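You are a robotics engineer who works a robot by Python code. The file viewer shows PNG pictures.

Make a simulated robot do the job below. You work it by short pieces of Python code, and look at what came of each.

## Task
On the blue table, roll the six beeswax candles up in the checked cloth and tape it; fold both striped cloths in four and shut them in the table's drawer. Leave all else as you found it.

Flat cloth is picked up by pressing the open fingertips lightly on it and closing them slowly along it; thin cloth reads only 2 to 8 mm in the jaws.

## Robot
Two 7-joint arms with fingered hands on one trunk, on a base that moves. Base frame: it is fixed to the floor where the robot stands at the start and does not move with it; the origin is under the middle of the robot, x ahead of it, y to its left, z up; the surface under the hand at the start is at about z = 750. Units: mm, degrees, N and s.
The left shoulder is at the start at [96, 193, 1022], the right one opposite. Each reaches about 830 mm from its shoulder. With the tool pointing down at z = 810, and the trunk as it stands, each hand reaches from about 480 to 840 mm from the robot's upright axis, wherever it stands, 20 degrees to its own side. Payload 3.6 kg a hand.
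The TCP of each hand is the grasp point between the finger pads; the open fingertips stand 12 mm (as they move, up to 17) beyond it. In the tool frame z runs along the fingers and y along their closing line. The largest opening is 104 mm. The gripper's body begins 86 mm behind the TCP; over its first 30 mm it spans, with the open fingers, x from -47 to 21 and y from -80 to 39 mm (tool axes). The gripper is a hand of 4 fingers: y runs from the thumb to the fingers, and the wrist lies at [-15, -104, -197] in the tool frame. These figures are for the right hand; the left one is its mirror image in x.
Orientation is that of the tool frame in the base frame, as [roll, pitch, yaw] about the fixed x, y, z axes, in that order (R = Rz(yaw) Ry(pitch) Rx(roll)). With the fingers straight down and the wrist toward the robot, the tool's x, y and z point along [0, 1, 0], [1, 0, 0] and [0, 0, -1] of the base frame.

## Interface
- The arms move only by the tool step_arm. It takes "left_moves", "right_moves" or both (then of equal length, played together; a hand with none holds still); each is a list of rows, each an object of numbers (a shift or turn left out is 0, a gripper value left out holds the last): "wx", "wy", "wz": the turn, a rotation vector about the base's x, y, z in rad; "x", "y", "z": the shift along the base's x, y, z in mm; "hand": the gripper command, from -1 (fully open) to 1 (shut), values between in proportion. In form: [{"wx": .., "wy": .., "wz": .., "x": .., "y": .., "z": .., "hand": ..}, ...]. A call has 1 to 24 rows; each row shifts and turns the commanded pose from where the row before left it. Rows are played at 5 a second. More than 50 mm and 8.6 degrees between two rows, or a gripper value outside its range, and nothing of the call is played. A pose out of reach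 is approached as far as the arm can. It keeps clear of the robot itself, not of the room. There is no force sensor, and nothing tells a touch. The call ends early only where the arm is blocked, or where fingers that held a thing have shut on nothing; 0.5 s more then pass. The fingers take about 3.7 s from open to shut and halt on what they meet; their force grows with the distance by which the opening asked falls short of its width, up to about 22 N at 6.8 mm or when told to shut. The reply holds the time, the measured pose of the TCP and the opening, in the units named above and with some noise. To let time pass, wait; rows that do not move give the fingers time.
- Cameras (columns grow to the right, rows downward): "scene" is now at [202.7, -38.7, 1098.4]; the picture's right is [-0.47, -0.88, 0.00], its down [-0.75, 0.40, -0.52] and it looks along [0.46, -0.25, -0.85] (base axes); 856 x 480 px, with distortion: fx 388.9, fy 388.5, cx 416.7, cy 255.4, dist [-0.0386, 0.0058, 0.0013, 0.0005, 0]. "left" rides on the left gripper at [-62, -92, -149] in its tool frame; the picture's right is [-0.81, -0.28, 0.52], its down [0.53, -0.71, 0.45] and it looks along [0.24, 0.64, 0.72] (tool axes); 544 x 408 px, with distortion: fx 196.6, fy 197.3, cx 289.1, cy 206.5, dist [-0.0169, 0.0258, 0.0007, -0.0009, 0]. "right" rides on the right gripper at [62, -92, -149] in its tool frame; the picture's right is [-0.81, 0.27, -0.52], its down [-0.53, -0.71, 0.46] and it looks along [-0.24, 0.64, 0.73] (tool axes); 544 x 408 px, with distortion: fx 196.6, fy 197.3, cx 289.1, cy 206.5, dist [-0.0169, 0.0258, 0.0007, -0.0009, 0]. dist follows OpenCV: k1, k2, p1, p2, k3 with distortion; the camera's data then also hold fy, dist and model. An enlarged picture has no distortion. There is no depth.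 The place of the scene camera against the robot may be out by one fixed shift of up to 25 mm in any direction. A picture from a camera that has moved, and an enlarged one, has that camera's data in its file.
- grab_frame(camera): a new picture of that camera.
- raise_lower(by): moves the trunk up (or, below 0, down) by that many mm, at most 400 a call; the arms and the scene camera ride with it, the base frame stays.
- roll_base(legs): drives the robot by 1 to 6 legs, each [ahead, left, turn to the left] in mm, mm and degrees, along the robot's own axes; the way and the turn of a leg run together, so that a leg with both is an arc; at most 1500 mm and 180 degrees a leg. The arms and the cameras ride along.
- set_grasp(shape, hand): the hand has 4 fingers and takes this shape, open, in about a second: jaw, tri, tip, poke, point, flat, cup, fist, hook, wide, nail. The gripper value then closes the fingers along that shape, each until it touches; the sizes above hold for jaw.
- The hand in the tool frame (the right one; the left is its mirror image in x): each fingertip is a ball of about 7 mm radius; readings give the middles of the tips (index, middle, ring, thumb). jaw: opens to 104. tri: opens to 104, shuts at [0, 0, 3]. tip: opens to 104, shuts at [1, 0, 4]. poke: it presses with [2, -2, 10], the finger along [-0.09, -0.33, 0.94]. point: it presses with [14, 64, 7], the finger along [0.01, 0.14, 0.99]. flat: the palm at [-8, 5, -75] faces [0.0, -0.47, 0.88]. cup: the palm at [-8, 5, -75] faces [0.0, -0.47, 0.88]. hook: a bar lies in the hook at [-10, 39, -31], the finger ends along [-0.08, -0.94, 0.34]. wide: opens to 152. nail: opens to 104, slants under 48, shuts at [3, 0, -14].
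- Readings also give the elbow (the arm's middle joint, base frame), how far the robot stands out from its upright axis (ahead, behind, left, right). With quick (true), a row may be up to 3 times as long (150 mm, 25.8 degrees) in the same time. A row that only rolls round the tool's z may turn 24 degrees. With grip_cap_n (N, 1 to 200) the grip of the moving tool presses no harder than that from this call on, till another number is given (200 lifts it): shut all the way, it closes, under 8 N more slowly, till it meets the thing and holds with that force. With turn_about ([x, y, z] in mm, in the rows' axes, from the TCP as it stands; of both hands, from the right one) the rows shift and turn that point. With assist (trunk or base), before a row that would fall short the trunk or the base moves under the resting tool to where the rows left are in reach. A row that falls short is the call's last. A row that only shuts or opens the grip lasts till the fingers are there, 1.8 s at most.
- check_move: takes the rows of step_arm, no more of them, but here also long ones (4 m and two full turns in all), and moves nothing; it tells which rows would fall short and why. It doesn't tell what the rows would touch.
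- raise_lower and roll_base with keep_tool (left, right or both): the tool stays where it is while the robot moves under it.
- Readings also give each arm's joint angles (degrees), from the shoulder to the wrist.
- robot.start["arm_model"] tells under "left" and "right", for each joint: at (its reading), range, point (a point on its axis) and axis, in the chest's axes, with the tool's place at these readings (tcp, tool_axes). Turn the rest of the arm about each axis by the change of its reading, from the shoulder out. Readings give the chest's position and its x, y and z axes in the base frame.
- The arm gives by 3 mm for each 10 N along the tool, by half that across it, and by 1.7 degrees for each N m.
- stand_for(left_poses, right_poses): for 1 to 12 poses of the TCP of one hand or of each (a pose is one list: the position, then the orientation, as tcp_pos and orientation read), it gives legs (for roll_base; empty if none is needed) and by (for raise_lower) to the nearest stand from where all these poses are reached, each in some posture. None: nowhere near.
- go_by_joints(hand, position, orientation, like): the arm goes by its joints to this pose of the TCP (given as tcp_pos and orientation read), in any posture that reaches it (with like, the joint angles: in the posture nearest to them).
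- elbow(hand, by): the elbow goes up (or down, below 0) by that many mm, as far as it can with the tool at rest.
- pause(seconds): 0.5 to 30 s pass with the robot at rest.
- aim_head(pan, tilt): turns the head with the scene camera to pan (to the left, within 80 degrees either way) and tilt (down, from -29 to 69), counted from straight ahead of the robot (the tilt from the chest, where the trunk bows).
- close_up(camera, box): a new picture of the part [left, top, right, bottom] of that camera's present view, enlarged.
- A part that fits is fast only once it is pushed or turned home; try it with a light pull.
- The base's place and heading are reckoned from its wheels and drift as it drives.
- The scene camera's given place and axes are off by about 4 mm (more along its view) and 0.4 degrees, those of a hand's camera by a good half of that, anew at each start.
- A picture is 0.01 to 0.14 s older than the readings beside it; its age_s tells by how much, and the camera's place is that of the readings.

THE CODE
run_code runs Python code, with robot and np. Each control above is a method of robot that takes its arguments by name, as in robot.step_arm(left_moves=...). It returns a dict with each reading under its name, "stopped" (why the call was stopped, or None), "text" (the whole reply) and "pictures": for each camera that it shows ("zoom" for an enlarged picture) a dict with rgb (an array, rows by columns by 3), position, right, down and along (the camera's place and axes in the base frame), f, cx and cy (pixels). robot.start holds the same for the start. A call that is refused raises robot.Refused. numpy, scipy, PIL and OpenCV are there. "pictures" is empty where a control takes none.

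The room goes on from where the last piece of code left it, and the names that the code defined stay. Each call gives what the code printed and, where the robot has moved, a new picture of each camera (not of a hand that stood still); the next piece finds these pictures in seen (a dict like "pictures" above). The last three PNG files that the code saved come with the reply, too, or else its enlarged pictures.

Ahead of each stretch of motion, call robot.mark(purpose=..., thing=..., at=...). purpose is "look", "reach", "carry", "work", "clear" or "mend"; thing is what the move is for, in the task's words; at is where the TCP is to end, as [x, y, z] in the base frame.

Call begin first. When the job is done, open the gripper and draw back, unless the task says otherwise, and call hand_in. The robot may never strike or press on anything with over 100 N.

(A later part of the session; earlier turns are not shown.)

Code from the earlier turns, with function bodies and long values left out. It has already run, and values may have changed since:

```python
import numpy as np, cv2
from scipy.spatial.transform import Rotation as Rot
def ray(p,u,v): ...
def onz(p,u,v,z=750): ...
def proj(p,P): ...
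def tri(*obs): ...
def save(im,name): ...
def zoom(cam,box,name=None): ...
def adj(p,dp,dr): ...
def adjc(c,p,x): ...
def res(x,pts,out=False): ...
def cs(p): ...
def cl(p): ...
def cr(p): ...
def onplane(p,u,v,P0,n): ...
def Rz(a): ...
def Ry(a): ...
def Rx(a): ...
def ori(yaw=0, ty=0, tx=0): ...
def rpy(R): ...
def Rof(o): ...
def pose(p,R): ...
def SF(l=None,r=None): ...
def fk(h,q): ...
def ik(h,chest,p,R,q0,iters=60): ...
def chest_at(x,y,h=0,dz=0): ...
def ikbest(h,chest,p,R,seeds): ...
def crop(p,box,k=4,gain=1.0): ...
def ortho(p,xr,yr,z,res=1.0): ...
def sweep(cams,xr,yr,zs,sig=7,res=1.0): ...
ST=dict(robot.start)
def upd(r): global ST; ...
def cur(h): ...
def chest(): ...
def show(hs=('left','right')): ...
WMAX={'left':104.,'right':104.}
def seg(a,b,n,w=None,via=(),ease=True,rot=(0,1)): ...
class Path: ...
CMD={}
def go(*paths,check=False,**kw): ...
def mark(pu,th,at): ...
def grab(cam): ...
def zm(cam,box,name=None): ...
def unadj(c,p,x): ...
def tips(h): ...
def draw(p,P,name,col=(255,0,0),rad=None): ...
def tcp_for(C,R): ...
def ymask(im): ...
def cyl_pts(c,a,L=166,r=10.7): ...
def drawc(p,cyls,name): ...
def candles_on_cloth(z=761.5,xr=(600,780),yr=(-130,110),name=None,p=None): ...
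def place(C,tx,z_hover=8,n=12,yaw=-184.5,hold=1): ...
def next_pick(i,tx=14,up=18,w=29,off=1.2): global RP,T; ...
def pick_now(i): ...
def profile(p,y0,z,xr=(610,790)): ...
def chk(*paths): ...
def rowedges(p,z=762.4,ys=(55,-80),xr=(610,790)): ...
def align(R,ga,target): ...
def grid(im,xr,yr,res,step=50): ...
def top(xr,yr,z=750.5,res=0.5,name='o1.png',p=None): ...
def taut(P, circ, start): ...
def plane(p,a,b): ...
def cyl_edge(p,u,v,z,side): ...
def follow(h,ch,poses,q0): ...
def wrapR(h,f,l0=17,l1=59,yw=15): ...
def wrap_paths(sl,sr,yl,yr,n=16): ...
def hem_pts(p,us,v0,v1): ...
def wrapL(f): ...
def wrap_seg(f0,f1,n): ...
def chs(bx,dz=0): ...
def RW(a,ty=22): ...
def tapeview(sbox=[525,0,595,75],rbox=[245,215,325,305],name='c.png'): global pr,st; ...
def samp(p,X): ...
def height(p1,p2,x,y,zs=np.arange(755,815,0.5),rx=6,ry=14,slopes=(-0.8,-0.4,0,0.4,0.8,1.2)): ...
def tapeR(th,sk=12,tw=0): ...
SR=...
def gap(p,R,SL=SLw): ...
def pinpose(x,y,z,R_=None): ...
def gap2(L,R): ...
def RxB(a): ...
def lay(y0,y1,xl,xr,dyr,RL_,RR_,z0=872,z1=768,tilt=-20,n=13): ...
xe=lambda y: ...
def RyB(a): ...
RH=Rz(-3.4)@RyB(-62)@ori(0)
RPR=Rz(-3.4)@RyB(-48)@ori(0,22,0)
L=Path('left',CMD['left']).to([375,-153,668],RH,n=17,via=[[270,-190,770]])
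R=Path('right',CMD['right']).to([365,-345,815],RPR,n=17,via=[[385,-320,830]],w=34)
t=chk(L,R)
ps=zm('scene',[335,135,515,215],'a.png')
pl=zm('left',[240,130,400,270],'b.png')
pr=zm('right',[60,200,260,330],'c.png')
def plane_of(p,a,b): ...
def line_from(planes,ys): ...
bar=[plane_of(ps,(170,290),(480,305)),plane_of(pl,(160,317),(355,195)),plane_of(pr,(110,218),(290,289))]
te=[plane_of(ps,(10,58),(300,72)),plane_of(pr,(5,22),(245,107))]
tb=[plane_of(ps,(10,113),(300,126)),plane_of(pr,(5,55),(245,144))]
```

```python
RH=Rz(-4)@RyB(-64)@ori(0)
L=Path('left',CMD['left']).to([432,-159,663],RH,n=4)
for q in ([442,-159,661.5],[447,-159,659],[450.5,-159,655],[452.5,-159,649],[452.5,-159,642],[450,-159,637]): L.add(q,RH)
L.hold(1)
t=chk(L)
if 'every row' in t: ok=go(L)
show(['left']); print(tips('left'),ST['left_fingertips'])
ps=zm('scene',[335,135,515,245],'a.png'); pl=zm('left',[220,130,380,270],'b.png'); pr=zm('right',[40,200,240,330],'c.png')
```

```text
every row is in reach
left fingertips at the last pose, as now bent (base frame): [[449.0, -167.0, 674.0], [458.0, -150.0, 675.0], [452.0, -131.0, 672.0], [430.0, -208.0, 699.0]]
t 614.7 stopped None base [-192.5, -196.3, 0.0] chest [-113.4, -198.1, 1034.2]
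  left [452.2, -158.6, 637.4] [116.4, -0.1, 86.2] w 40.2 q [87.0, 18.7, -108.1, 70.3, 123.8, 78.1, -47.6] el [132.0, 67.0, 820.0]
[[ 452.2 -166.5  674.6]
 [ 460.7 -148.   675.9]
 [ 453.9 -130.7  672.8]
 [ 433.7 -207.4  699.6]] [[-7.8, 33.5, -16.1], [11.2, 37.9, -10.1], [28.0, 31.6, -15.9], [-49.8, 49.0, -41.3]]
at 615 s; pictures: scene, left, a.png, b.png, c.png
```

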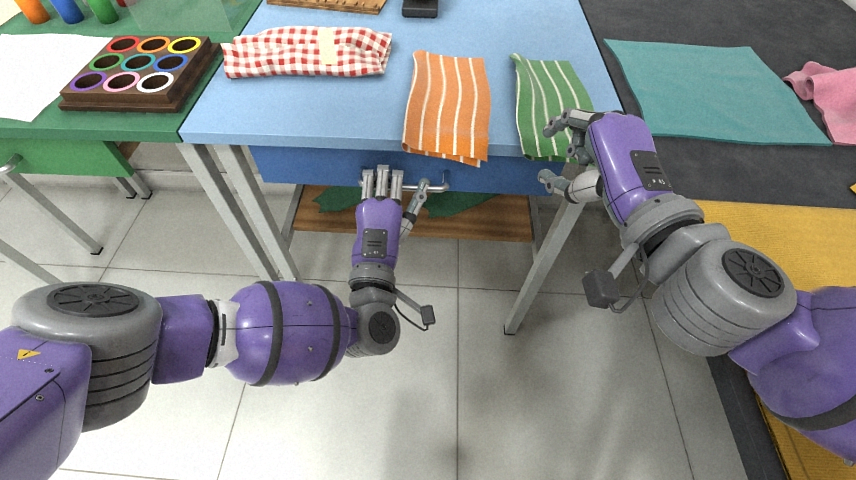

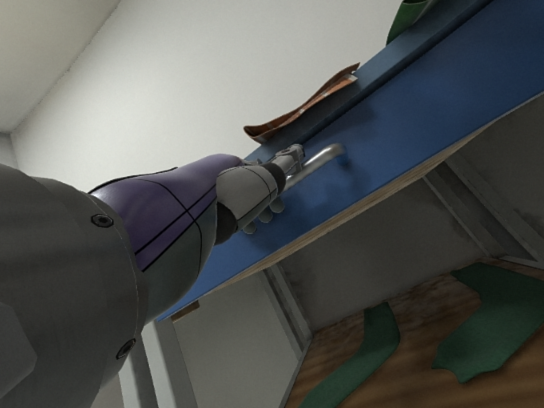

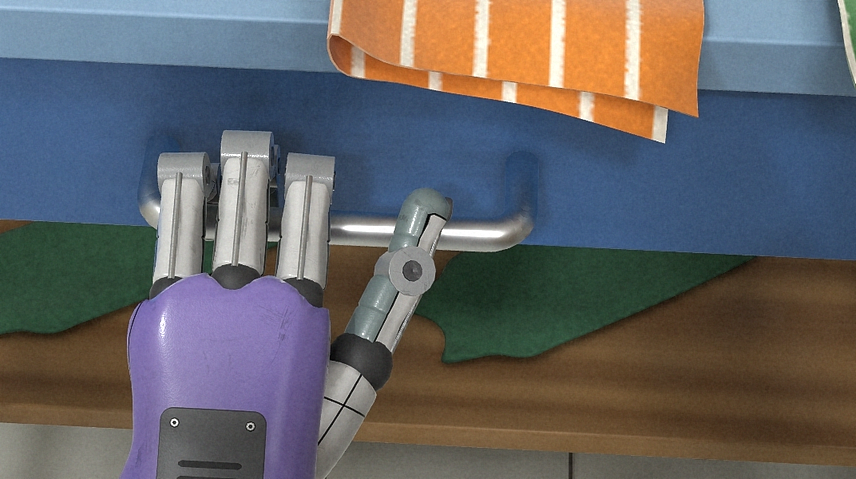

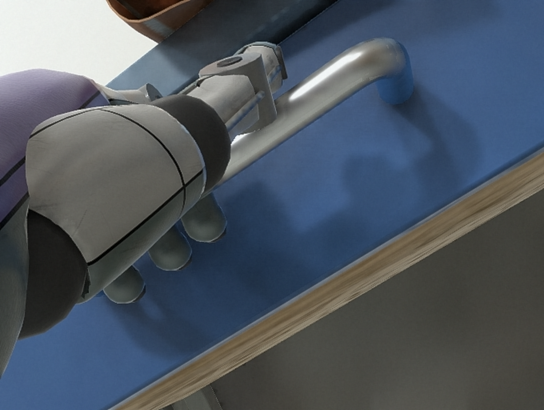

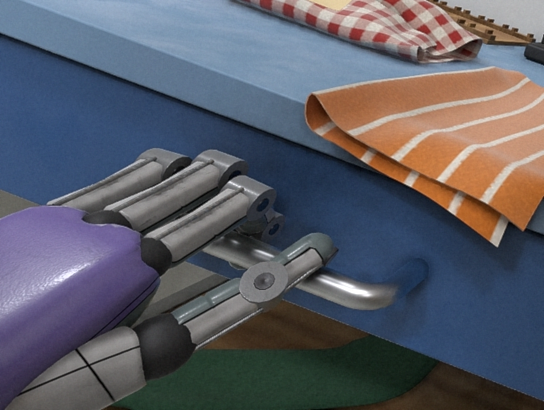

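```python
DD=np.array([-0.9978,0.066,0.])
H0=np.array([450,-159,636.])
mark('work','table drawer',H0+225*DD)
L=Path('left',CMD['left']).to(H0+10*DD,RH,n=2,w=88).to(H0+100*DD,RH,n=7,ease=False)
t=chk(L)
if 'every row' in t: ok=go(L,grip_cap_n=22)
show(['left']); print(H0+100*DD,ST['left_fingertips'])
```

```text
every row is in reach
left fingertips at the last pose, as now bent (base frame): [[351.0, -161.0, 674.0], [359.0, -143.0, 674.0], [352.0, -125.0, 671.0], [331.0, -202.0, 698.0]]
t 616.9 stopped None base [-192.5, -196.3, 0.0] chest [-112.8, -198.1, 1033.8]
  left [357.9, -152.5, 637.2] [117.2, -0.1, 86.1] w 33.5 q [82.9, 25.9, -111.8, 89.9, 120.3, 90.3, -56.3] el [107.0, 105.0, 811.0]
[ 350.2 -152.4  636. ] [[-7.6, 29.1, -20.0], [9.5, 22.9, -19.2], [27.8, 27.1, -20.4], [-47.5, 49.5, -41.7]]
at 617 s; pictures: scene, left
```

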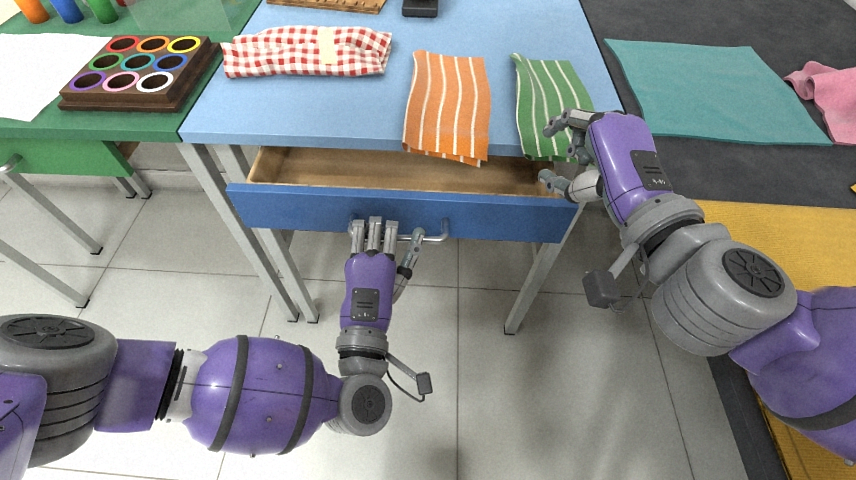

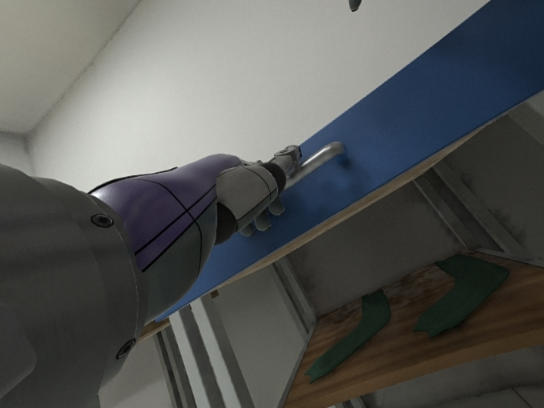

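```python
for d in (160,195,228):
    L=Path('left',CMD['left']).to(H0+d*DD,RH,ease=False,v=13)
    t=chk(L) if d==228 else 'every row'
    if 'every row' not in t: break
    ok=go(L)
    lag=np.array(ST['left_tcp_pos'])-(H0+d*DD); print(d,lag,ok)
    if not ok or lag[0]>13: break
show(['left'])
```

```text
160 [ 7.3 -0.2  1.1] True
195 [ 7.5 -0.2  1. ] True
every row is in reach
left fingertips at the last pose, as now bent (base frame): [[217.0, -152.0, 671.0], [217.0, -134.0, 665.0], [219.0, -116.0, 669.0], [203.0, -192.0, 699.0]]
228 [ 7.5 -0.3  0.9] True
t 620.4 stopped None base [-192.5, -196.3, 0.0] chest [-113.0, -198.1, 1034.6]
  left [230.0, -144.3, 636.9] [117.2, -0.2, 86.1] w 33.5 q [65.9, 32.5, -107.9, 103.9, 102.8, 97.2, -67.2] el [31.0, 138.0, 775.0]
at 620 s; pictures: scene, left
```

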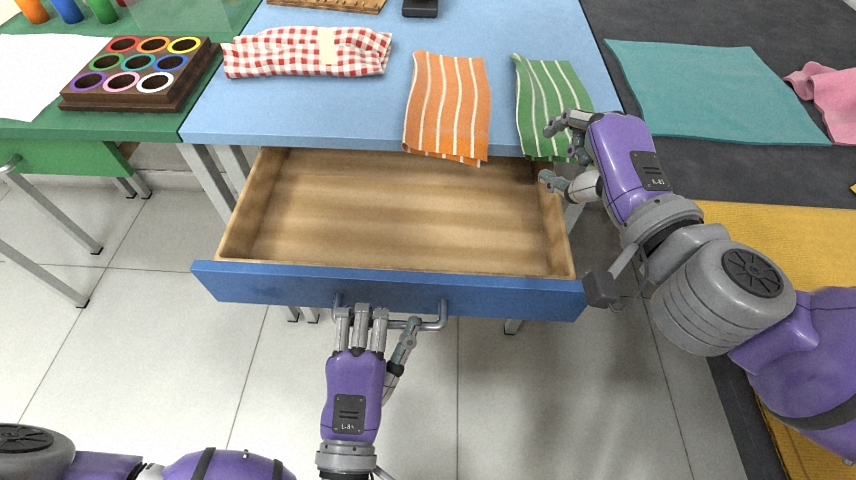

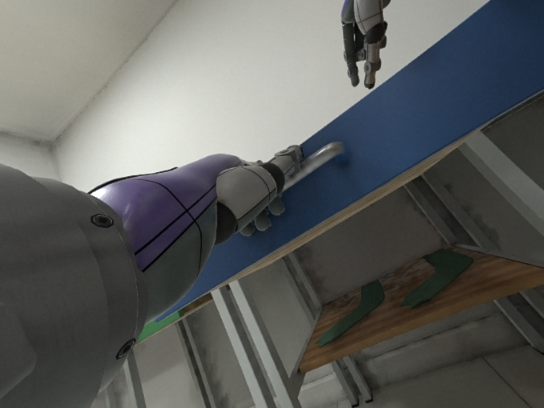

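```python
for d in (250,270):
    L=Path('left',CMD['left']).to(H0+d*DD,RH,ease=False,v=11)
    t=chk(L)
    if 'every row' not in t: break
    ok=go(L)
    lag=np.array(ST['left_tcp_pos'])-(H0+d*DD); print(d,lag,ok)
    if not ok or lag[0]>11: break
show(['left'])
ps=zm('scene',[160,120,620,340],'a.png'); pr=grab('right'); save(pr['rgb'],'b.png')
```

```text
every row is in reach
left fingertips at the last pose, as now bent (base frame): [[195.0, -151.0, 671.0], [195.0, -133.0, 665.0], [197.0, -115.0, 669.0], [181.0, -191.0, 699.0]]
250 [ 7.5 -0.5  0.8] True
every row is in reach
left fingertips at the last pose, as now bent (base frame): [[175.0, -149.0, 671.0], [175.0, -131.0, 665.0], [177.0, -113.0, 669.0], [161.0, -189.0, 699.0]]
270 [ 7.1 -0.4  0.7] True
t 622.0 stopped None base [-192.5, -196.3, 0.0] chest [-112.9, -198.1, 1034.3]
  left [187.7, -141.6, 636.7] [117.3, -0.1, 86.0] w 33.5 q [56.7, 34.4, -103.5, 106.3, 94.7, 96.2, -70.1] el [-9.0, 147.0, 763.0]
at 622 s; pictures: scene, left, a.png, b.png
```

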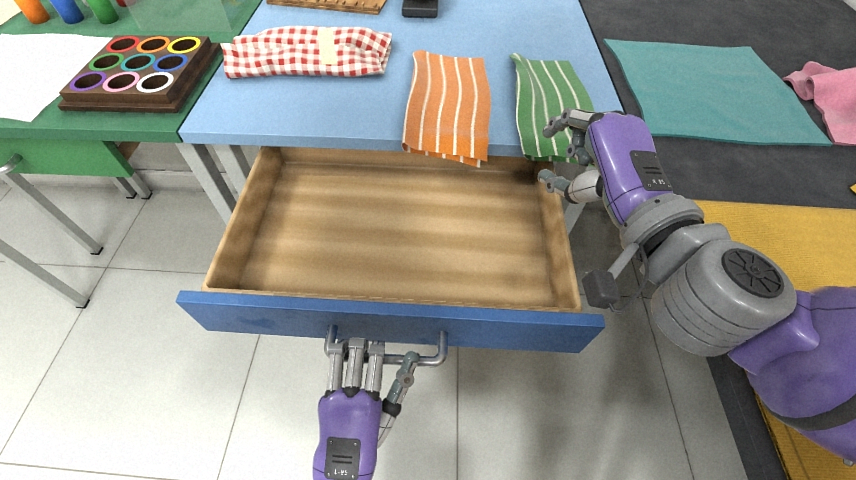

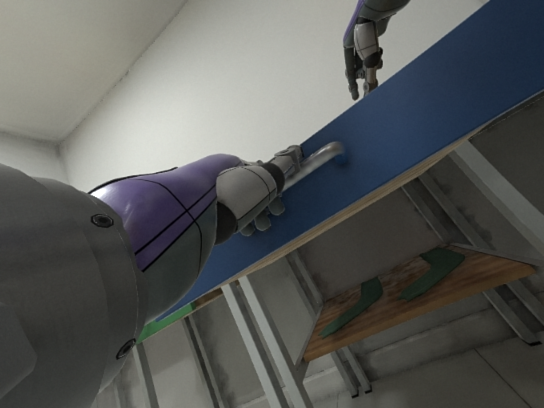

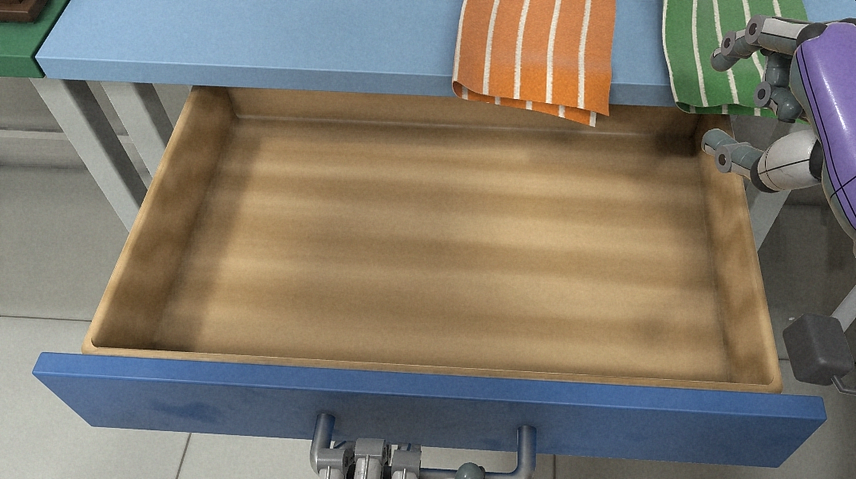

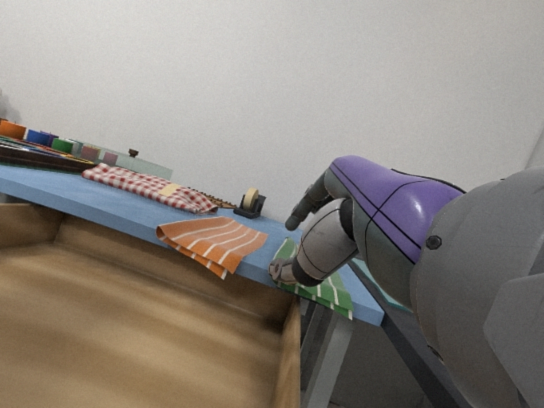

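```python
print('back-left floor',tri((ps,236,118),(pr,55,243)),'back-right floor',tri((ps,697,140),(pr,281,335)))
lw=[plane_of(ps,(225,140),(155,340))]
rw=[plane_of(ps,(700,160),(730,375)),plane_of(pr,(281,337),(271,405))]
def line_x(planes,xs):
    out=[]
    for x in xs:
        A=np.array([[n[1],n[2]] for o,n in planes]); b=np.array([n@o-n[0]*x for o,n in planes]); yz=np.linalg.lstsq(A,b,rcond=None)[0]; out.append(np.array([x,yz[0],yz[1]]).round(1))
    return out
print('right floor edge',line_x(rw,[350,450,520]))
rt=[plane_of(ps,(745,185),(781,385)),plane_of(pr,(300,320),(299,405))]; print('right wall top outer',line_x(rt,[300,450]))
for z in (645,655): print(z,'floor',[onz(ps,u,v,z) for u,v in [(236,118),(155,345),(697,140),(730,378)]])
for z in (715,728): print(z,'rim',[onz(ps,u,v,z) for u,v in [(95,346),(770,383),(40,352),(824,397),(33,373),(825,421)]])
l=grab('left'); print('front corner',tri((ps,33,373),(l,141,331)))
```

```text
back-left floor (array([535.3,  33.7, 647.2]), [2.2, 2.2]) back-right floor (array([ 519.5, -400. ,  628.9]), [4.2, 4.2])
right floor edge [array([ 350. , -380.7,  659.1]), array([ 450. , -385.8,  665.6]), array([ 520. , -389.4,  670. ])]
right wall top outer [array([ 300. , -387.2,  716.2]), array([ 450. , -392.9,  729.8])]
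645 floor [array([534.7,  34.9, 645. ]), array([288.6,  48.9, 645. ]), array([ 506.6, -397.2,  645. ]), array([ 261.3, -378.9,  645. ])]
655 floor [array([523.8,  30. , 655. ]), array([283. ,  43.7, 655. ]), array([ 496.3, -392.9,  655. ]), array([ 256.2, -374.9,  655. ])]
715 rim [array([248.3,  50.7, 715. ]), array([ 222.4, -375.2,  715. ]), array([243.9,  84.3, 715. ]), array([ 212.9, -406.2,  715. ]), array([229.1,  83.5, 715. ]), array([ 197.2, -402.5,  715. ])]
728 rim [array([241. ,  42.8, 728. ]), array([ 216. , -369.2,  728. ]), array([236.8,  75.2, 728. ]), array([ 206.8, -399.2,  728. ]), array([222.4,  74.5, 728. ]), array([ 191.5, -395.6,  728. ])]
front corner (array([259. , 136.1, 645.4]), [7.2, 7.2])
at 622 s; pictures: none, as the robot has not moved
```

```python
s=grab('scene'); print('dark edge',[onz(s,u,v,750) for u,v in [(640,152),(700,300),(775,478)]])
mark('clear','table drawer',[215,-135,800])
H1=H0+262.5*DD
L=Path('left',CMD['left']).to(H1+[3,0,0.5],RH,n=2,w=104).hold(2,104)
for d in ([4,0,7],[4,0,15],[1,0,22],[-4,0,28]): L.add(H1+d,RH,104)
RPL=Rz(-3.8)@RyB(-40)@ori(0,-22,0); RPR=Rz(-3.8)@RyB(-40)@ori(0,22,0)
L.to([290,-150,815],RPL,n=11,via=[[165,-138,745],[200,-140,800]])
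print(np.array([a for a,b,w in L.pts])[8:].round())
t=chk(L)
if 'every row' in t:
    ok=go(L); upd(robot.set_grasp(shape='tip',hand='left')); WMAX['left']=104
show()
```

```text
dark edge [array([ 446.1, -508.2,  750. ]), array([ 213.2, -496.6,  750. ]), array([  45.9, -493.8,  750. ])]
[[ 182. -141.  675.]
 [ 180. -141.  690.]
 [ 179. -140.  710.]
 [ 182. -140.  733.]
 [ 191. -140.  756.]
 [ 206. -141.  776.]
 [ 225. -143.  792.]
 [ 245. -145.  802.]
 [ 264. -147.  809.]
 [ 279. -149.  813.]
 [ 290. -150.  815.]]
left hand would fall short: row 14, 15, 16 (row 14: joint 4 at its end (1 is at the shoulder); short by 5.0 mm and 1.0 degrees; another posture of the arm reaches the last pose; with assist the robot looks for a place from which the rows are in reach)
left fingertips at the last pose, as now bent (base frame): [[299.0, -151.0, 850.0], [300.0, -135.0, 840.0], [308.0, -118.0, 839.0], [289.0, -180.0, 890.0]]
t 622.0 stopped None base [-192.5, -196.3, 0.0] chest [-112.9, -198.1, 1034.3]
  left [187.7, -141.6, 636.7] [117.3, -0.1, 86.0] w 33.5 q [56.7, 34.4, -103.5, 106.3, 94.7, 96.2, -70.1] el [-9.0, 147.0, 763.0]
  right [365.7, -345.1, 814.7] [129.9, -14.5, 103.5] w 32.8 q [55.4, 58.7, -44.8, 129.8, -29.5, -41.9, 97.1] el [-23.0, -647.0, 859.0]
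at 622 s; pictures: scene
```

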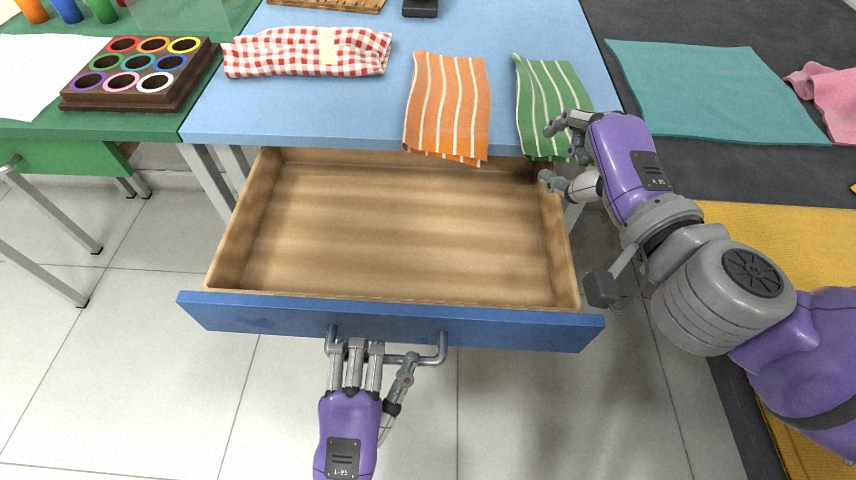

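```python
L=Path('left',CMD['left']).to(H1+[3,0,0.5],RH,n=2,w=104).hold(2,104)
for d in ([4,0,7],[4,0,15],[1,0,22],[-4,0,28]): L.add(H1+d,RH,104)
L.to([350,-165,790],RPL,n=12,via=[[170,-145,735],[215,-155,775]],rot=(0.4,1))
print(np.array([a for a,b,w in L.pts])[8:].round())
t=chk(L)
if 'every row' in t:
    ok=go(L); upd(robot.set_grasp(shape='tip',hand='left')); WMAX['left']=104
show()
```

```text
[[ 182. -142.  675.]
 [ 182. -143.  691.]
 [ 185. -145.  710.]
 [ 194. -148.  731.]
 [ 212. -151.  748.]
 [ 234. -154.  762.]
 [ 258. -157.  772.]
 [ 281. -159.  778.]
 [ 304. -161.  783.]
 [ 323. -163.  787.]
 [ 339. -164.  789.]
 [ 350. -165.  790.]]
every row is in reach
left fingertips at the last pose, as now bent (base frame): [[359.0, -166.0, 825.0], [360.0, -150.0, 815.0], [368.0, -133.0, 813.0], [349.0, -195.0, 865.0]]
t 627.4 stopped None base [-192.5, -196.3, 0.0] chest [-113.7, -198.1, 1034.3]
  left [350.2, -165.2, 790.1] [138.0, 16.5, 71.8] w 93.2 q [87.9, 49.4, -82.4, 128.9, 158.0, 57.5, -77.9] el [82.0, 212.0, 884.0]
  right [365.1, -345.0, 815.0] [129.8, -14.4, 103.6] w 32.8 q [55.4, 58.7, -44.8, 129.8, -29.5, -41.9, 97.1] el [-23.0, -647.0, 859.0]
at 627 s; pictures: scene, left
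```

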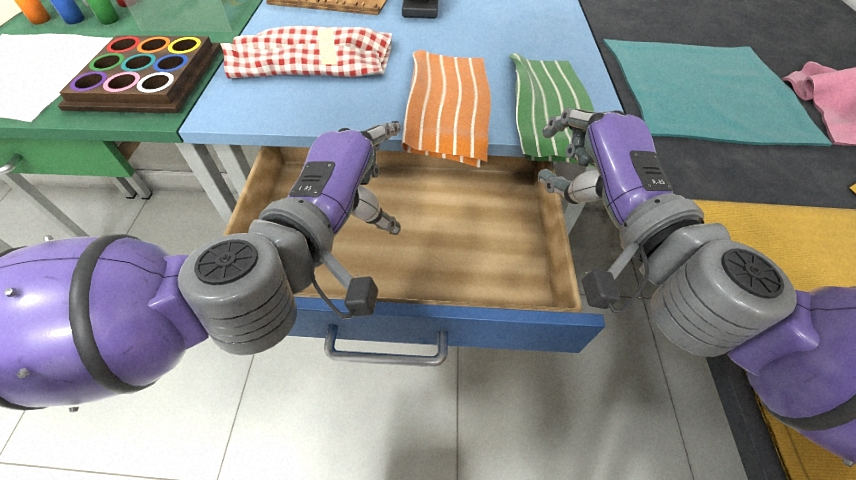

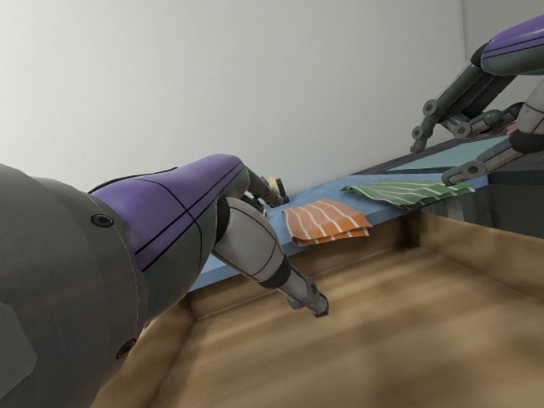

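```python
ps=zm('scene',[390,125,510,185],'a.png'); pl=zm('left',[275,190,385,265],'b.png'); pr=zm('right',[145,205,275,295],'c.png')
```

```text
at 627 s; pictures: a.png, b.png, c.png
```

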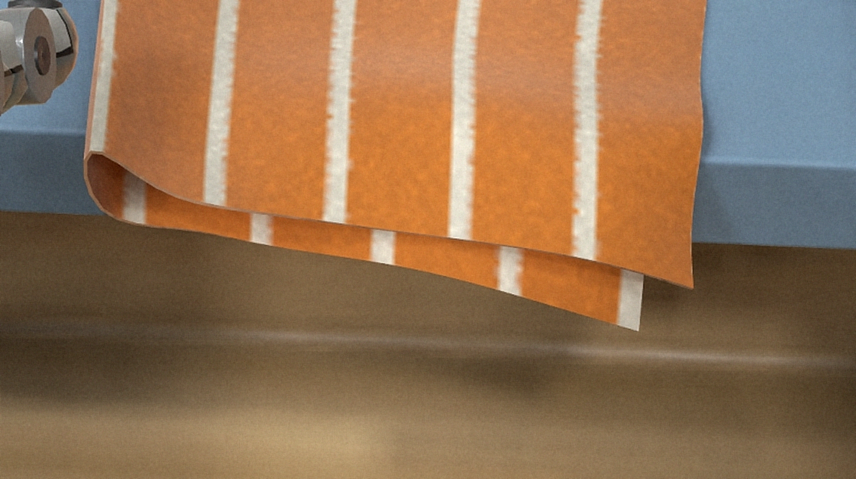

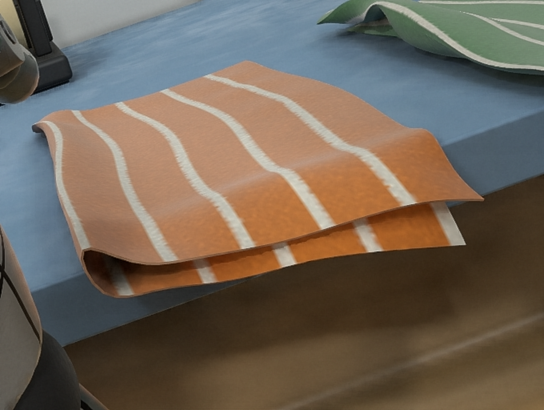

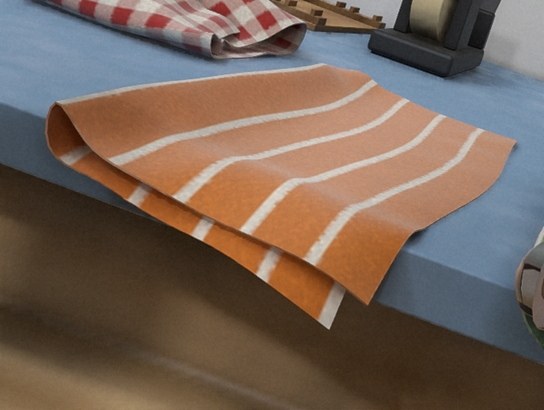

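```python
T=[((97,151),(86,248),(58,102)),((213,204),(169,261),(115,165)),((334,221),(247,248),(181,201)),((459,238),(327,228),(245,232)),((583,259),(408,203),(310,262)),((693,288),(484,200),(368,304))]
B=[((133,222),(125,295),(68,163)),((261,243),(208,282),(134,202)),((382,263),(287,265),(198,237)),((510,293),(372,251),(263,277)),((639,331),(465,245),(330,329))]
for nm,S_ in (('top',T),('bot',B)):
    for a,b,c in S_: print(nm,tri((ps,*a),(pl,*b),(pr,*c)))
te=[plane_of(ps,(20,131),(840,166)),plane_of(pl,(40,286),(540,117)),plane_of(pr,(5,106),(500,290))]; print('top edge',line_from(te,[-150,-200,-280,-400]))
tb=[plane_of(ps,(20,211),(840,248)),plane_of(pl,(70,343),(540,176)),plane_of(pr,(5,166),(530,358))]; print('low edge',line_from(tb,[-150,-200,-280,-400]))
l=grab('left'); r=grab('right'); s=grab('scene')
print('floor corner',tri((l,194,320),(r,55,243),(s,281,165)),tri((l,416,246),(r,281,335)))
```

```text
top (array([ 446.3, -177.4,  764.4]), [1.0, 0.5, 0.9])
top (array([ 448.5, -199.8,  750.2]), [1.4, 1.1, 1.0])
top (array([ 449.2, -223.6,  745.3]), [1.3, 0.8, 1.0])
top (array([ 445.9, -248. ,  743.8]), [1.1, 0.6, 0.9])
top (array([ 440.2, -272.2,  743.8]), [1.4, 0.9, 1.0])
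top (array([ 438.7, -294.4,  737.3]), [1.0, 0.4, 0.9])
bot (array([ 449.6, -184.2,  745. ]), [1.7, 0.9, 1.3])
bot (array([ 449. , -209.2,  739.9]), [1.3, 0.8, 1.1])
bot (array([ 447.1, -233.4,  736.6]), [1.4, 0.8, 1.1])
bot (array([ 443. , -258.8,  732.7]), [1.5, 1.0, 1.1])
bot (array([ 439.3, -285.4,  725.6]), [1.1, 0.6, 0.9])
top edge [array([ 467. , -150. ,  751.5]), array([ 465.4, -200. ,  750.3]), array([ 462.8, -280. ,  748.4]), array([ 459. , -400. ,  745.6])]
low edge [array([ 467.6, -150. ,  730.7]), array([ 464.6, -200. ,  730.6]), array([ 459.7, -280. ,  730.4]), array([ 452.4, -400. ,  730.2])]
floor corner (array([537.7,  39.6, 646.4]), [4.0, 3.8, 6.3]) (array([ 486.2, -390.9,  649.3]), [0.8, 0.8])
at 627 s; pictures: none, as the robot has not moved
```

```python
def RPf(h,lean,ty=22,yaw=-3.8): return Rz(yaw)@RyB(-lean)@ori(0,-ty if h=='left' else ty,0)
def from_thumb(R_,x,y,z,w): return np.array([x,y,z])+R_[:,1]*(w+14)/2-3.5*R_[:,2]
edge=lambda y: 465+0.062*(y+200)
def obst(c,r):
    x,y,z=c; d=[]
    def box(lo,hi,q): return np.linalg.norm(np.maximum(np.maximum(np.array(lo)-q,q-np.array(hi)),0))
    q=np.array([x-0.062*(y+200),y+0.062*(x-465),z])
    d.append(box([465,-507,730],[1030,152,750],q))
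    d.append(box([-600,-1200,730],[1030,-494-max(0,x-213)*0.05,757],np.array(c)))
    d.append(box([205,-418,642],[232,68,728],q))
    d.append(box([225,-402,642],[560,-388,722],q)); d.append(box([225,35,642],[560,50,722],q))
    d.append(z-649)
    i=int(np.argmin(d)); return d[i]-r,i
def clear(h,poses,q0,skip=(0,10)):
    ch=chest(); q=np.array(q0,float); worst=(1e9,); qs=[]; es=[]
    for k,(p_,R_) in enumerate(poses):
        q,e,P=ik(h,ch,p_,R_,q,60); qs.append(q.copy()); es.append(e)
        m=np.array([-1 if h=='left' else 1,1,1]); S=[(p_+R_@(np.array(c)*m),r if i!=16 else 50,i) for i,(c,r) in enumerate(SR) if i not in skip]
        wr=p_+R_@(np.array([-15,-104,-197])*m); u=P[3]-wr; u/=np.linalg.norm(u)
        S+=[(wr+120*u,60,'bulb'),(P[3],55,'elbow')]
        for c,r,i in S:
            d,j=obst(c,r)
            if d<worst[0]: worst=(round(float(d),1),k,i,j)
    qs=np.array(qs); return dict(worst=worst,err=round(max(es),1),qmin=qs.min(0).round(),qmax=qs.max(0).round())
def scoop(h,y,zlow,x0,deep,R_,start):
    e=edge(y); w0=max(48,(767-zlow)/R_[2,1]-14)
    P=Path(h,start).to(from_thumb(R_,x0,y,zlow,w0),R_,n=10,w=w0,via=[from_thumb(R_,x0-25,y,zlow+22,w0)])
    n0=len(P.pts)
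    seq=[(x0+8,zlow,w0),(e-12,zlow+2,w0),(e-10.5,zlow+10,w0-4),(e-10,(zlow+10+745)/2,w0-9),(e-9.5,745,w0-14),(e-8,752,w0-19),(e-6,756.5,w0-24),(e-6+deep/2,758.5,w0-29),(e-6+deep,759.5,w0-34)]
    for x,z,w in seq: w=max(w,14); P.add(from_thumb(R_,x,y,z,w),R_,w)
    return P,n0
for h,y,zl,x0,dp in (('left',-196,726,436,6),('right',-270,714,428,2)):
    R_=RPf(h,40); P,n0=scoop(h,y,zl,x0,dp,R_,CMD[h])
    yd=y+150
    P.to([400,yd,985],RPf(h,0),n=12,via=[[425,y+20,900]]).to([395,yd,890],n=4).to([275,yd,780],n=6).to([385,yd,680],RPf(h,-12),n=8,via=[[340,yd,760]])
    print(h,clear(h,[(a,b) for a,b,w in P.pts],ST[h+'_joint angles']))
```

```text
left {'worst': (6.0, 11, 11, 0), 'err': np.float64(79.2), 'qmin': array([  88.,   22., -145.,   71.,   42.,  -50.,  -78.]), 'qmax': array([168.,  65., -81., 135., 162.,  57.,  97.])}
right {'worst': (-1.7, 8, 'elbow', 1), 'err': np.float64(0.5), 'qmin': array([ 57.,  10., -69.,  87., -28., -98.,  74.]), 'qmax': array([118.,  57., -46., 129.,  48., -38.,  95.])}
at 627 s; pictures: none, as the robot has not moved
```

```python
def swivel(h,q0,pose,dz):
    ch=chest(); q=np.array(q0,float); _,_,P=ik(h,ch,*pose,q); z1=P[3][2]+dz
    for it in range(400):
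        t,Rt,Pj,A=fk(h,q); J=np.r_[np.cross(A,t-Pj).T,200*A.T]; n=np.linalg.svd(J)[2][-1]
        _,_,P=ik(h,ch,*pose,q); qa,_,Pa=ik(h,ch,*pose,q+n*1.0)
        if abs(P[3][2]-z1)<3: break
        sg=np.sign((Pa[3][2]-P[3][2])*(z1-P[3][2])); q,e,P=ik(h,ch,*pose,q+sg*n*1.5)
    return q,P[3]
def plan(h,y,zl,x0,dp,yd):
    R_=RPf(h,40); P,n0=scoop(h,y,zl,x0,dp,R_,CMD[h])
    P.to([400,yd,985],RPf(h,0),n=12,via=[[425,y+20,900]]).to([395,yd,890],n=4).to([275,yd,780],n=6).to([385,yd,680],RPf(h,-12),n=8,via=[[340,yd,760]]); return P
for h,args in (('left',(-196,726,436,6,-46)),('right',(-270,714,428,2,-120))):
    P=plan(h,*args)
    for dz in (0,60,120,180,240):
        q,el=swivel(h,ST[h+'_joint angles'],CMD[h],dz)
        print(h,dz,q.round(),el.round(),clear(h,[(a,b) for a,b,w in P.pts],q))
chk(plan('left',-196,726,436,6,-46),plan('right',-270,714,428,2,-120))
```

```text
left 0 [ 88.  49. -82. 129. 158.  58. -78.] [ 81. 212. 884.] {'worst': (6.0, 11, 11, 0), 'err': np.float64(79.2), 'qmin': array([  88.,   22., -145.,   71.,   42.,  -50.,  -78.]), 'qmax': array([168.,  65., -81., 135., 162.,  57.,  97.])}
left 60 [ 108.   49. -105.  129.  156.   63.  -63.] [117. 209. 942.] {'worst': (6.0, 11, 11, 0), 'err': np.float64(79.2), 'qmin': array([ 107.,   22., -145.,   71.,   42.,  -50.,  -62.]), 'qmax': array([ 168.,   65., -102.,  135.,  162.,   62.,   97.])}
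left 120 [ 126.   42. -126.  129.  156.   69.  -48.] [ 150.  187. 1002.] {'worst': (6.0, 11, 11, 0), 'err': np.float64(79.2), 'qmin': array([ 121.,   22., -145.,   71.,   42.,  -50.,  -47.]), 'qmax': array([ 168.,   65., -122.,  135.,  162.,   68.,   97.])}
left 180 [ 140.   32. -143.  129.  157.   76.  -32.] [ 177.  142. 1062.] {'worst': (6.0, 11, 11, 0), 'err': np.float64(79.2), 'qmin': array([ 132.,   21., -145.,   71.,   42.,  -50.,  -31.]), 'qmax': array([ 168.,   65., -135.,  135.,  162.,   75.,   97.])}
left 240 [ 144.   27. -149.  129.  158.   78.  -26.] [ 184.  119. 1081.] {'worst': (6.0, 11, 11, 0), 'err': np.float64(79.2), 'qmin': array([ 133.,   19., -145.,   71.,   42.,  -50.,  -29.]), 'qmax': array([ 168.,   65., -135.,  135.,  162.,   76.,   97.])}
right 0 [ 55.  59. -45. 130. -30. -42.  97.] [ -22. -647.  858.] {'worst': (-1.7, 8, 'elbow', 1), 'err': np.float64(0.5), 'qmin': array([ 57.,  10., -69.,  87., -28., -98.,  74.]), 'qmax': array([118.,  57., -46., 129.,  48., -38.,  95.])}
right 60 [ 81.  66. -75. 130. -36. -50. 114.] [  13. -664.  916.] {'worst': (-1.2, 11, 11, 0), 'err': np.float64(0.5), 'qmin': array([ 82.,  17., -87.,  87., -34., -86.,  84.]), 'qmax': array([131.,  64., -70., 129.,  62., -43., 113.])}
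right 120 [ 113.   65. -112.  130.  -38.  -59.  128.] [  51. -662.  975.] {'worst': (-1.2, 11, 11, 0), 'err': np.float64(0.5), 'qmin': array([ 111.,   14., -117.,   87.,  -37.,  -69.,   92.]), 'qmax': array([153.,  63., -98., 129.,  80., -43., 132.])}
right 180 [ 138.   55. -142.  130.  -38.  -69.  142.] [  94. -638. 1037.] {'worst': (-1.2, 11, 11, 0), 'err': np.float64(0.4), 'qmin': array([ 128.,    4., -141.,   87.,  -37.,  -69.,   93.]), 'qmax': array([ 168.,   54., -117.,  129.,   93.,  -28.,  150.])}
right 240 [ 144.   50. -150.  130.  -38.  -73.  148.] [ 110. -621. 1059.] {'worst': (-1.2, 11, 11, 0), 'err': np.float64(0.4), 'qmin': array([ 129.,    4., -145.,   87.,  -36.,  -71.,   93.]), 'qmax': array([ 168.,   52., -117.,  129.,   93.,  -28.,  152.])}
left hand would fall short: row 7, 8, 9, 10, 11, 12, 13, 14, 15, 16, 17 (row 7: joint 5 at its end (1 is at the shoulder); short by 24.0 mm and 5.0 degrees; another posture of the arm reaches the last pose; with assist the robot looks for a place from which the rows are in reach)
left fingertips at the last pose, as now bent (base frame): [[442.0, -52.0, 666.0], [392.0, -22.0, 718.0], [390.0, -3.0, 721.0], [329.0, -48.0, 691.0]]
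right fingertips at the last pose, as now bent (base frame): [[408.0, -120.0, 671.0], [388.0, -146.0, 720.0], [384.0, -164.0, 723.0], [360.0, -117.0, 682.0]]
at 627 s; pictures: scene
```

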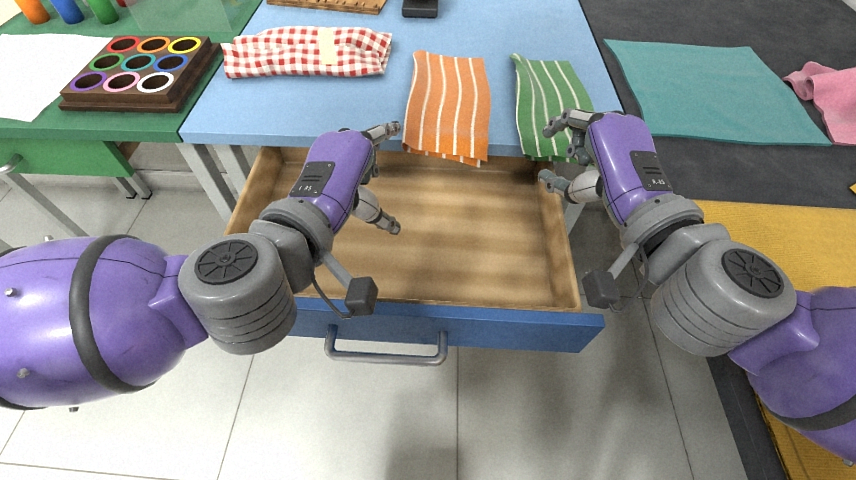

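```python
ch=chest(); q0=np.array(ST['left_joint angles'])
for tgt in ([400,-150,830],[400,-100,830],[420,-120,850],[390,-185,800]):
    q1,e,P=ik('left',ch,tgt,RPL,[88,49,-82,125,-22,-57,102])
    pts=[]; g=1e9; o=(1e9,)
    for f in np.linspace(0,1,21):
        t_,Rt,_,_=fk('left',q0+(q1-q0)*f); p_=ch[1]@t_+ch[0]; R_=ch[1]@Rt; pts.append(p_)
        A=np.array([p_+R_@(np.array(c)*[-1,1,1]) for c,r in SR]+[p_+R_@np.array([0,-55,3]),p_+R_@np.array([0,55,3])]); rr=np.array([r for c,r in SR]+[8,8])
        B=np.array([CMD['right'][0]+CMD['right'][1]@np.array(c) for c,r in SR]); rb=np.array([r for c,r in SR])
        g=min(g,(np.linalg.norm(A[:,None]-B[None],axis=2)-rr[:,None]-rb[None]).min())
        o=min(o,min(obst(a,r) for a,r in zip(A,rr)))
    print(tgt,q1.round(),round(e,1),'gap',round(g),'obst',o,np.array(pts)[::4].round().tolist())
```

```text
[400, -150, 830] [ 96.  50. -79. 124. -11. -51.  99.] 0.1 gap 27 obst (np.float64(18.586142550256525), 2) [[350.0, -165.0, 790.0], [311.0, -237.0, 890.0], [237.0, -276.0, 888.0], [227.0, -269.0, 821.0], [300.0, -221.0, 779.0], [400.0, -150.0, 830.0]]
[400, -100, 830] [ 95.  59. -79. 124. -11. -43. 102.] 0.2 gap 59 obst (np.float64(26.90457179383806), 2) [[350.0, -165.0, 790.0], [320.0, -221.0, 889.0], [254.0, -252.0, 892.0], [243.0, -239.0, 829.0], [308.0, -182.0, 785.0], [400.0, -100.0, 830.0]]
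[420, -120, 850] [100.  55. -79. 121.  -5. -45.  98.] 0.4 gap 57 obst (np.float64(47.21813584289514), 2) [[350.0, -165.0, 790.0], [323.0, -226.0, 892.0], [260.0, -260.0, 900.0], [253.0, -252.0, 841.0], [323.0, -200.0, 803.0], [420.0, -120.0, 850.0]]
[390, -185, 800] [ 92.  44. -81. 121. -17. -55. 100.] 0.0 gap 6 obst (np.float64(-8.0), 2) [[350.0, -165.0, 790.0], [304.0, -247.0, 884.0], [223.0, -292.0, 873.0], [211.0, -288.0, 796.0], [287.0, -247.0, 749.0], [390.0, -185.0, 800.0]]
at 627 s; pictures: none, as the robot has not moved
```

```python
mark('reach','orange striped cloth',[458,-196,750])
q1,e,P=ik('left',chest(),[412,-118,845],RPL,[100,55,-79,121,-5,-45,98])
eul=Rot.from_matrix(RPL).as_euler('xyz',degrees=True)
upd(robot.go_by_joints(hand='left',position=[412,-118,845],orientation=[float(v) for v in eul],like=[float(v) for v in q1]))
upd(robot.elbow(hand='right',by=75))
show(); CMD['left']=cur('left'); CMD['right']=cur('right')
PL=plan('left',-196,726,436,6,-46); PR=plan('right',-270,714,428,2,-120)
for h,P in (('left',PL),('right',PR)): print(clear(h,[(a,b) for a,b,w in P.pts],ST[h+'_joint angles']))
print(gap2(PL,PR)); t=chk(PL,PR)
```

```text
t 632.8 stopped None base [-192.5, -196.3, 0.0] chest [-113.4, -198.0, 1033.8]
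  left [412.7, -118.0, 844.5] [138.0, 16.4, 71.8] w 97.5 q [98.2, 55.3, -78.1, 122.7, -6.4, -45.4, 98.2] el [84.0, 234.0, 931.0]
  right [365.4, -345.2, 815.2] [129.7, -14.5, 103.5] w 32.8 q [86.9, 66.2, -82.0, 129.9, -36.7, -51.5, 117.1] el [20.0, -665.0, 927.0]
{'worst': (6.0, 11, 11, 0), 'err': np.float64(0.5), 'qmin': array([ 90.,  34., -95.,  95., -22., -68.,  53.]), 'qmax': array([138.,  74., -78., 135.,  87., -40., 105.])}
{'worst': (-1.2, 11, 11, 0), 'err': np.float64(0.4), 'qmin': array([ 87.,  18., -92.,  87., -35., -83.,  86.]), 'qmax': array([135.,  65., -74., 129.,  65., -45., 116.])}
14.1
every row is in reach
left fingertips at the last pose, as now bent (base frame): [[440.0, -50.0, 666.0], [391.0, -20.0, 720.0], [389.0, -2.0, 722.0], [326.0, -43.0, 692.0]]
right fingertips at the last pose, as now bent (base frame): [[407.0, -120.0, 671.0], [387.0, -146.0, 720.0], [383.0, -164.0, 723.0], [359.0, -117.0, 682.0]]
at 634 s; pictures: scene, left
```

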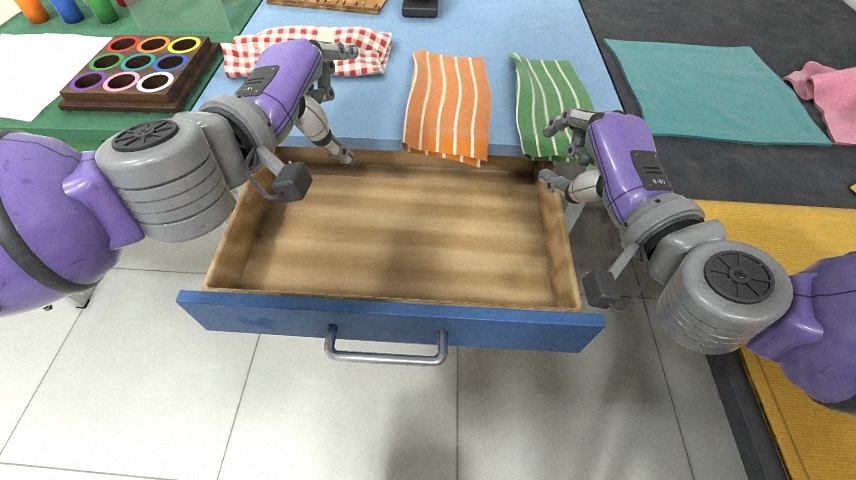

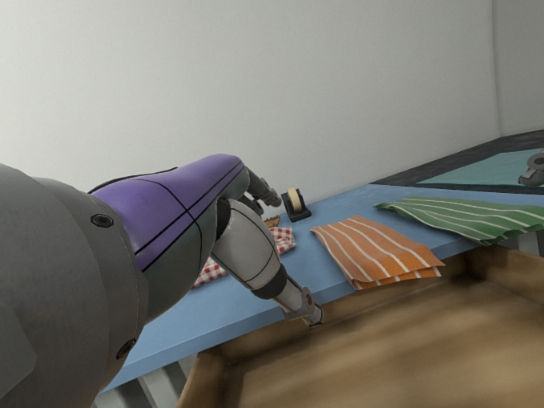

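```python
def part(P,i,j):
    Q=Path(P.h,CMD[P.h]); Q.pts=list(P.pts[i:j]); Q.a=(Q.pts[-1][0],Q.pts[-1][1]); return Q
SL_,n0=scoop('left',-196,726,436,6,RPf('left',40),CMD['left']); SR_,_=scoop('right',-270,714,428,2,RPf('right',40),CMD['right'])
ok=go(part(SL_,0,n0).hold(1),part(SR_,0,n0).hold(1)); show(); print(tips('left')[[0,3]],tips('right')[[0,3]])
ps=zm('scene',[370,100,530,215],'a.png'); pl=zm('left',[230,170,430,340],'b.png'); pr=zm('right',[120,170,340,340],'c.png')
```

```text
t 637.9 stopped None base [-192.5, -196.3, 0.0] chest [-113.7, -198.1, 1034.7]
  left [458.3, -196.6, 749.6] [137.8, 16.8, 71.6] w 48.4 q [88.9, 35.0, -78.4, 100.1, -22.6, -42.0, 103.8] el [122.0, 149.0, 861.0]
  right [456.9, -273.2, 742.5] [138.0, -16.6, 100.7] w 69.8 q [91.7, 43.0, -84.2, 103.9, -25.5, -47.5, 112.7] el [105.0, -583.0, 883.0]
[[ 483.6 -199.7  766.8]
 [ 434.4 -196.4  726.2]] [[ 490.9 -274.6  766. ]
 [ 425.2 -270.3  712.9]]
at 638 s; pictures: scene, right, left, a.png, b.png, c.png
```

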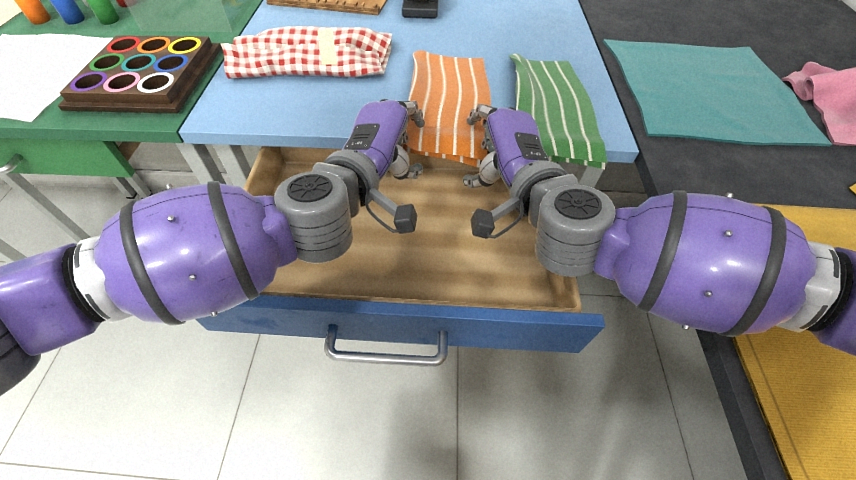

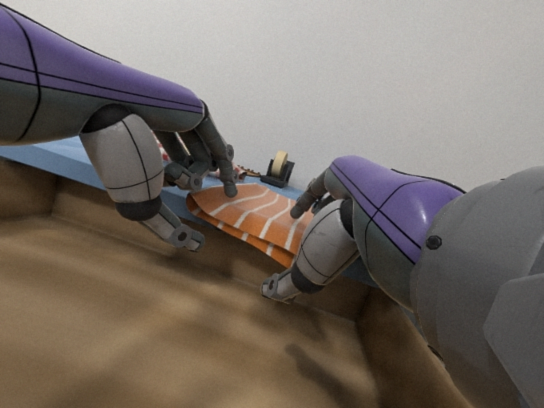

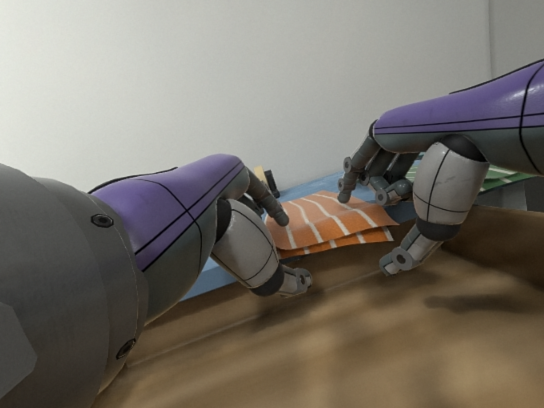

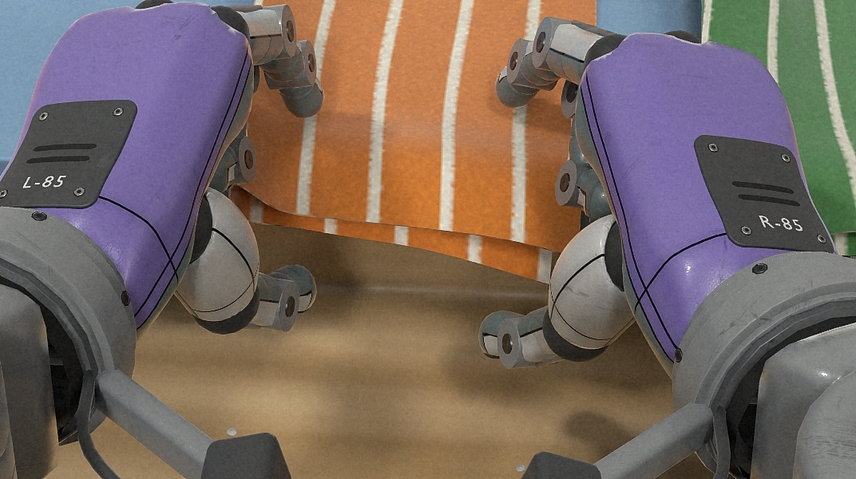

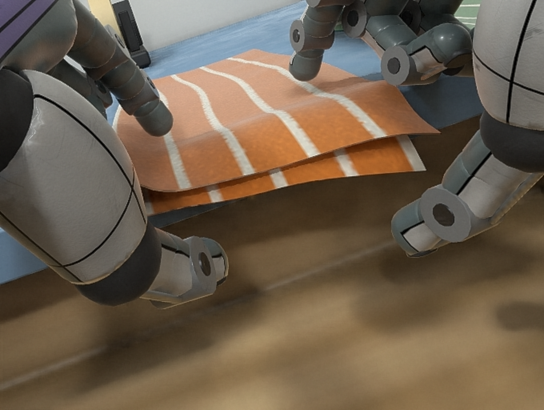

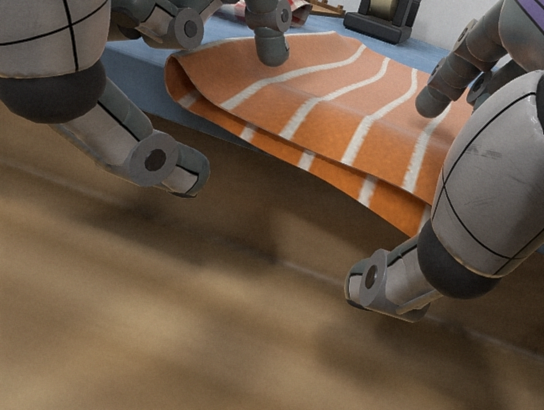

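```python
ok=go(part(SL_,n0,99).hold(2),part(SR_,n0,99).hold(2),grip_cap_n=9); show(); print(tips('left')[[0,3]],tips('right')[[0,3]])
ps=zm('scene',[370,90,530,205],'a.png'); pl=zm('left',[230,170,430,340],'b.png'); pr=zm('right',[120,170,340,340],'c.png')
```

```text
t 640.7 stopped None base [-192.5, -196.3, 0.0] chest [-113.6, -198.1, 1034.2]
  left [474.4, -195.4, 772.4] [137.8, 16.9, 71.6] w 15.6 q [93.2, 34.9, -79.0, 99.2, -17.7, -41.5, 102.1] el [134.0, 149.0, 876.0]
  right [472.9, -272.2, 777.3] [138.0, -16.6, 100.7] w 34.3 q [96.8, 43.1, -83.9, 104.5, -18.3, -47.3, 108.7] el [117.0, -584.0, 901.0]
[[ 488.2 -199.   780. ]
 [ 464.4 -196.4  759.7]] [[ 493.3 -272.6  789.7]
 [ 454.9 -269.9  758.9]]
at 641 s; pictures: scene, right, left, a.png, b.png, c.png
```

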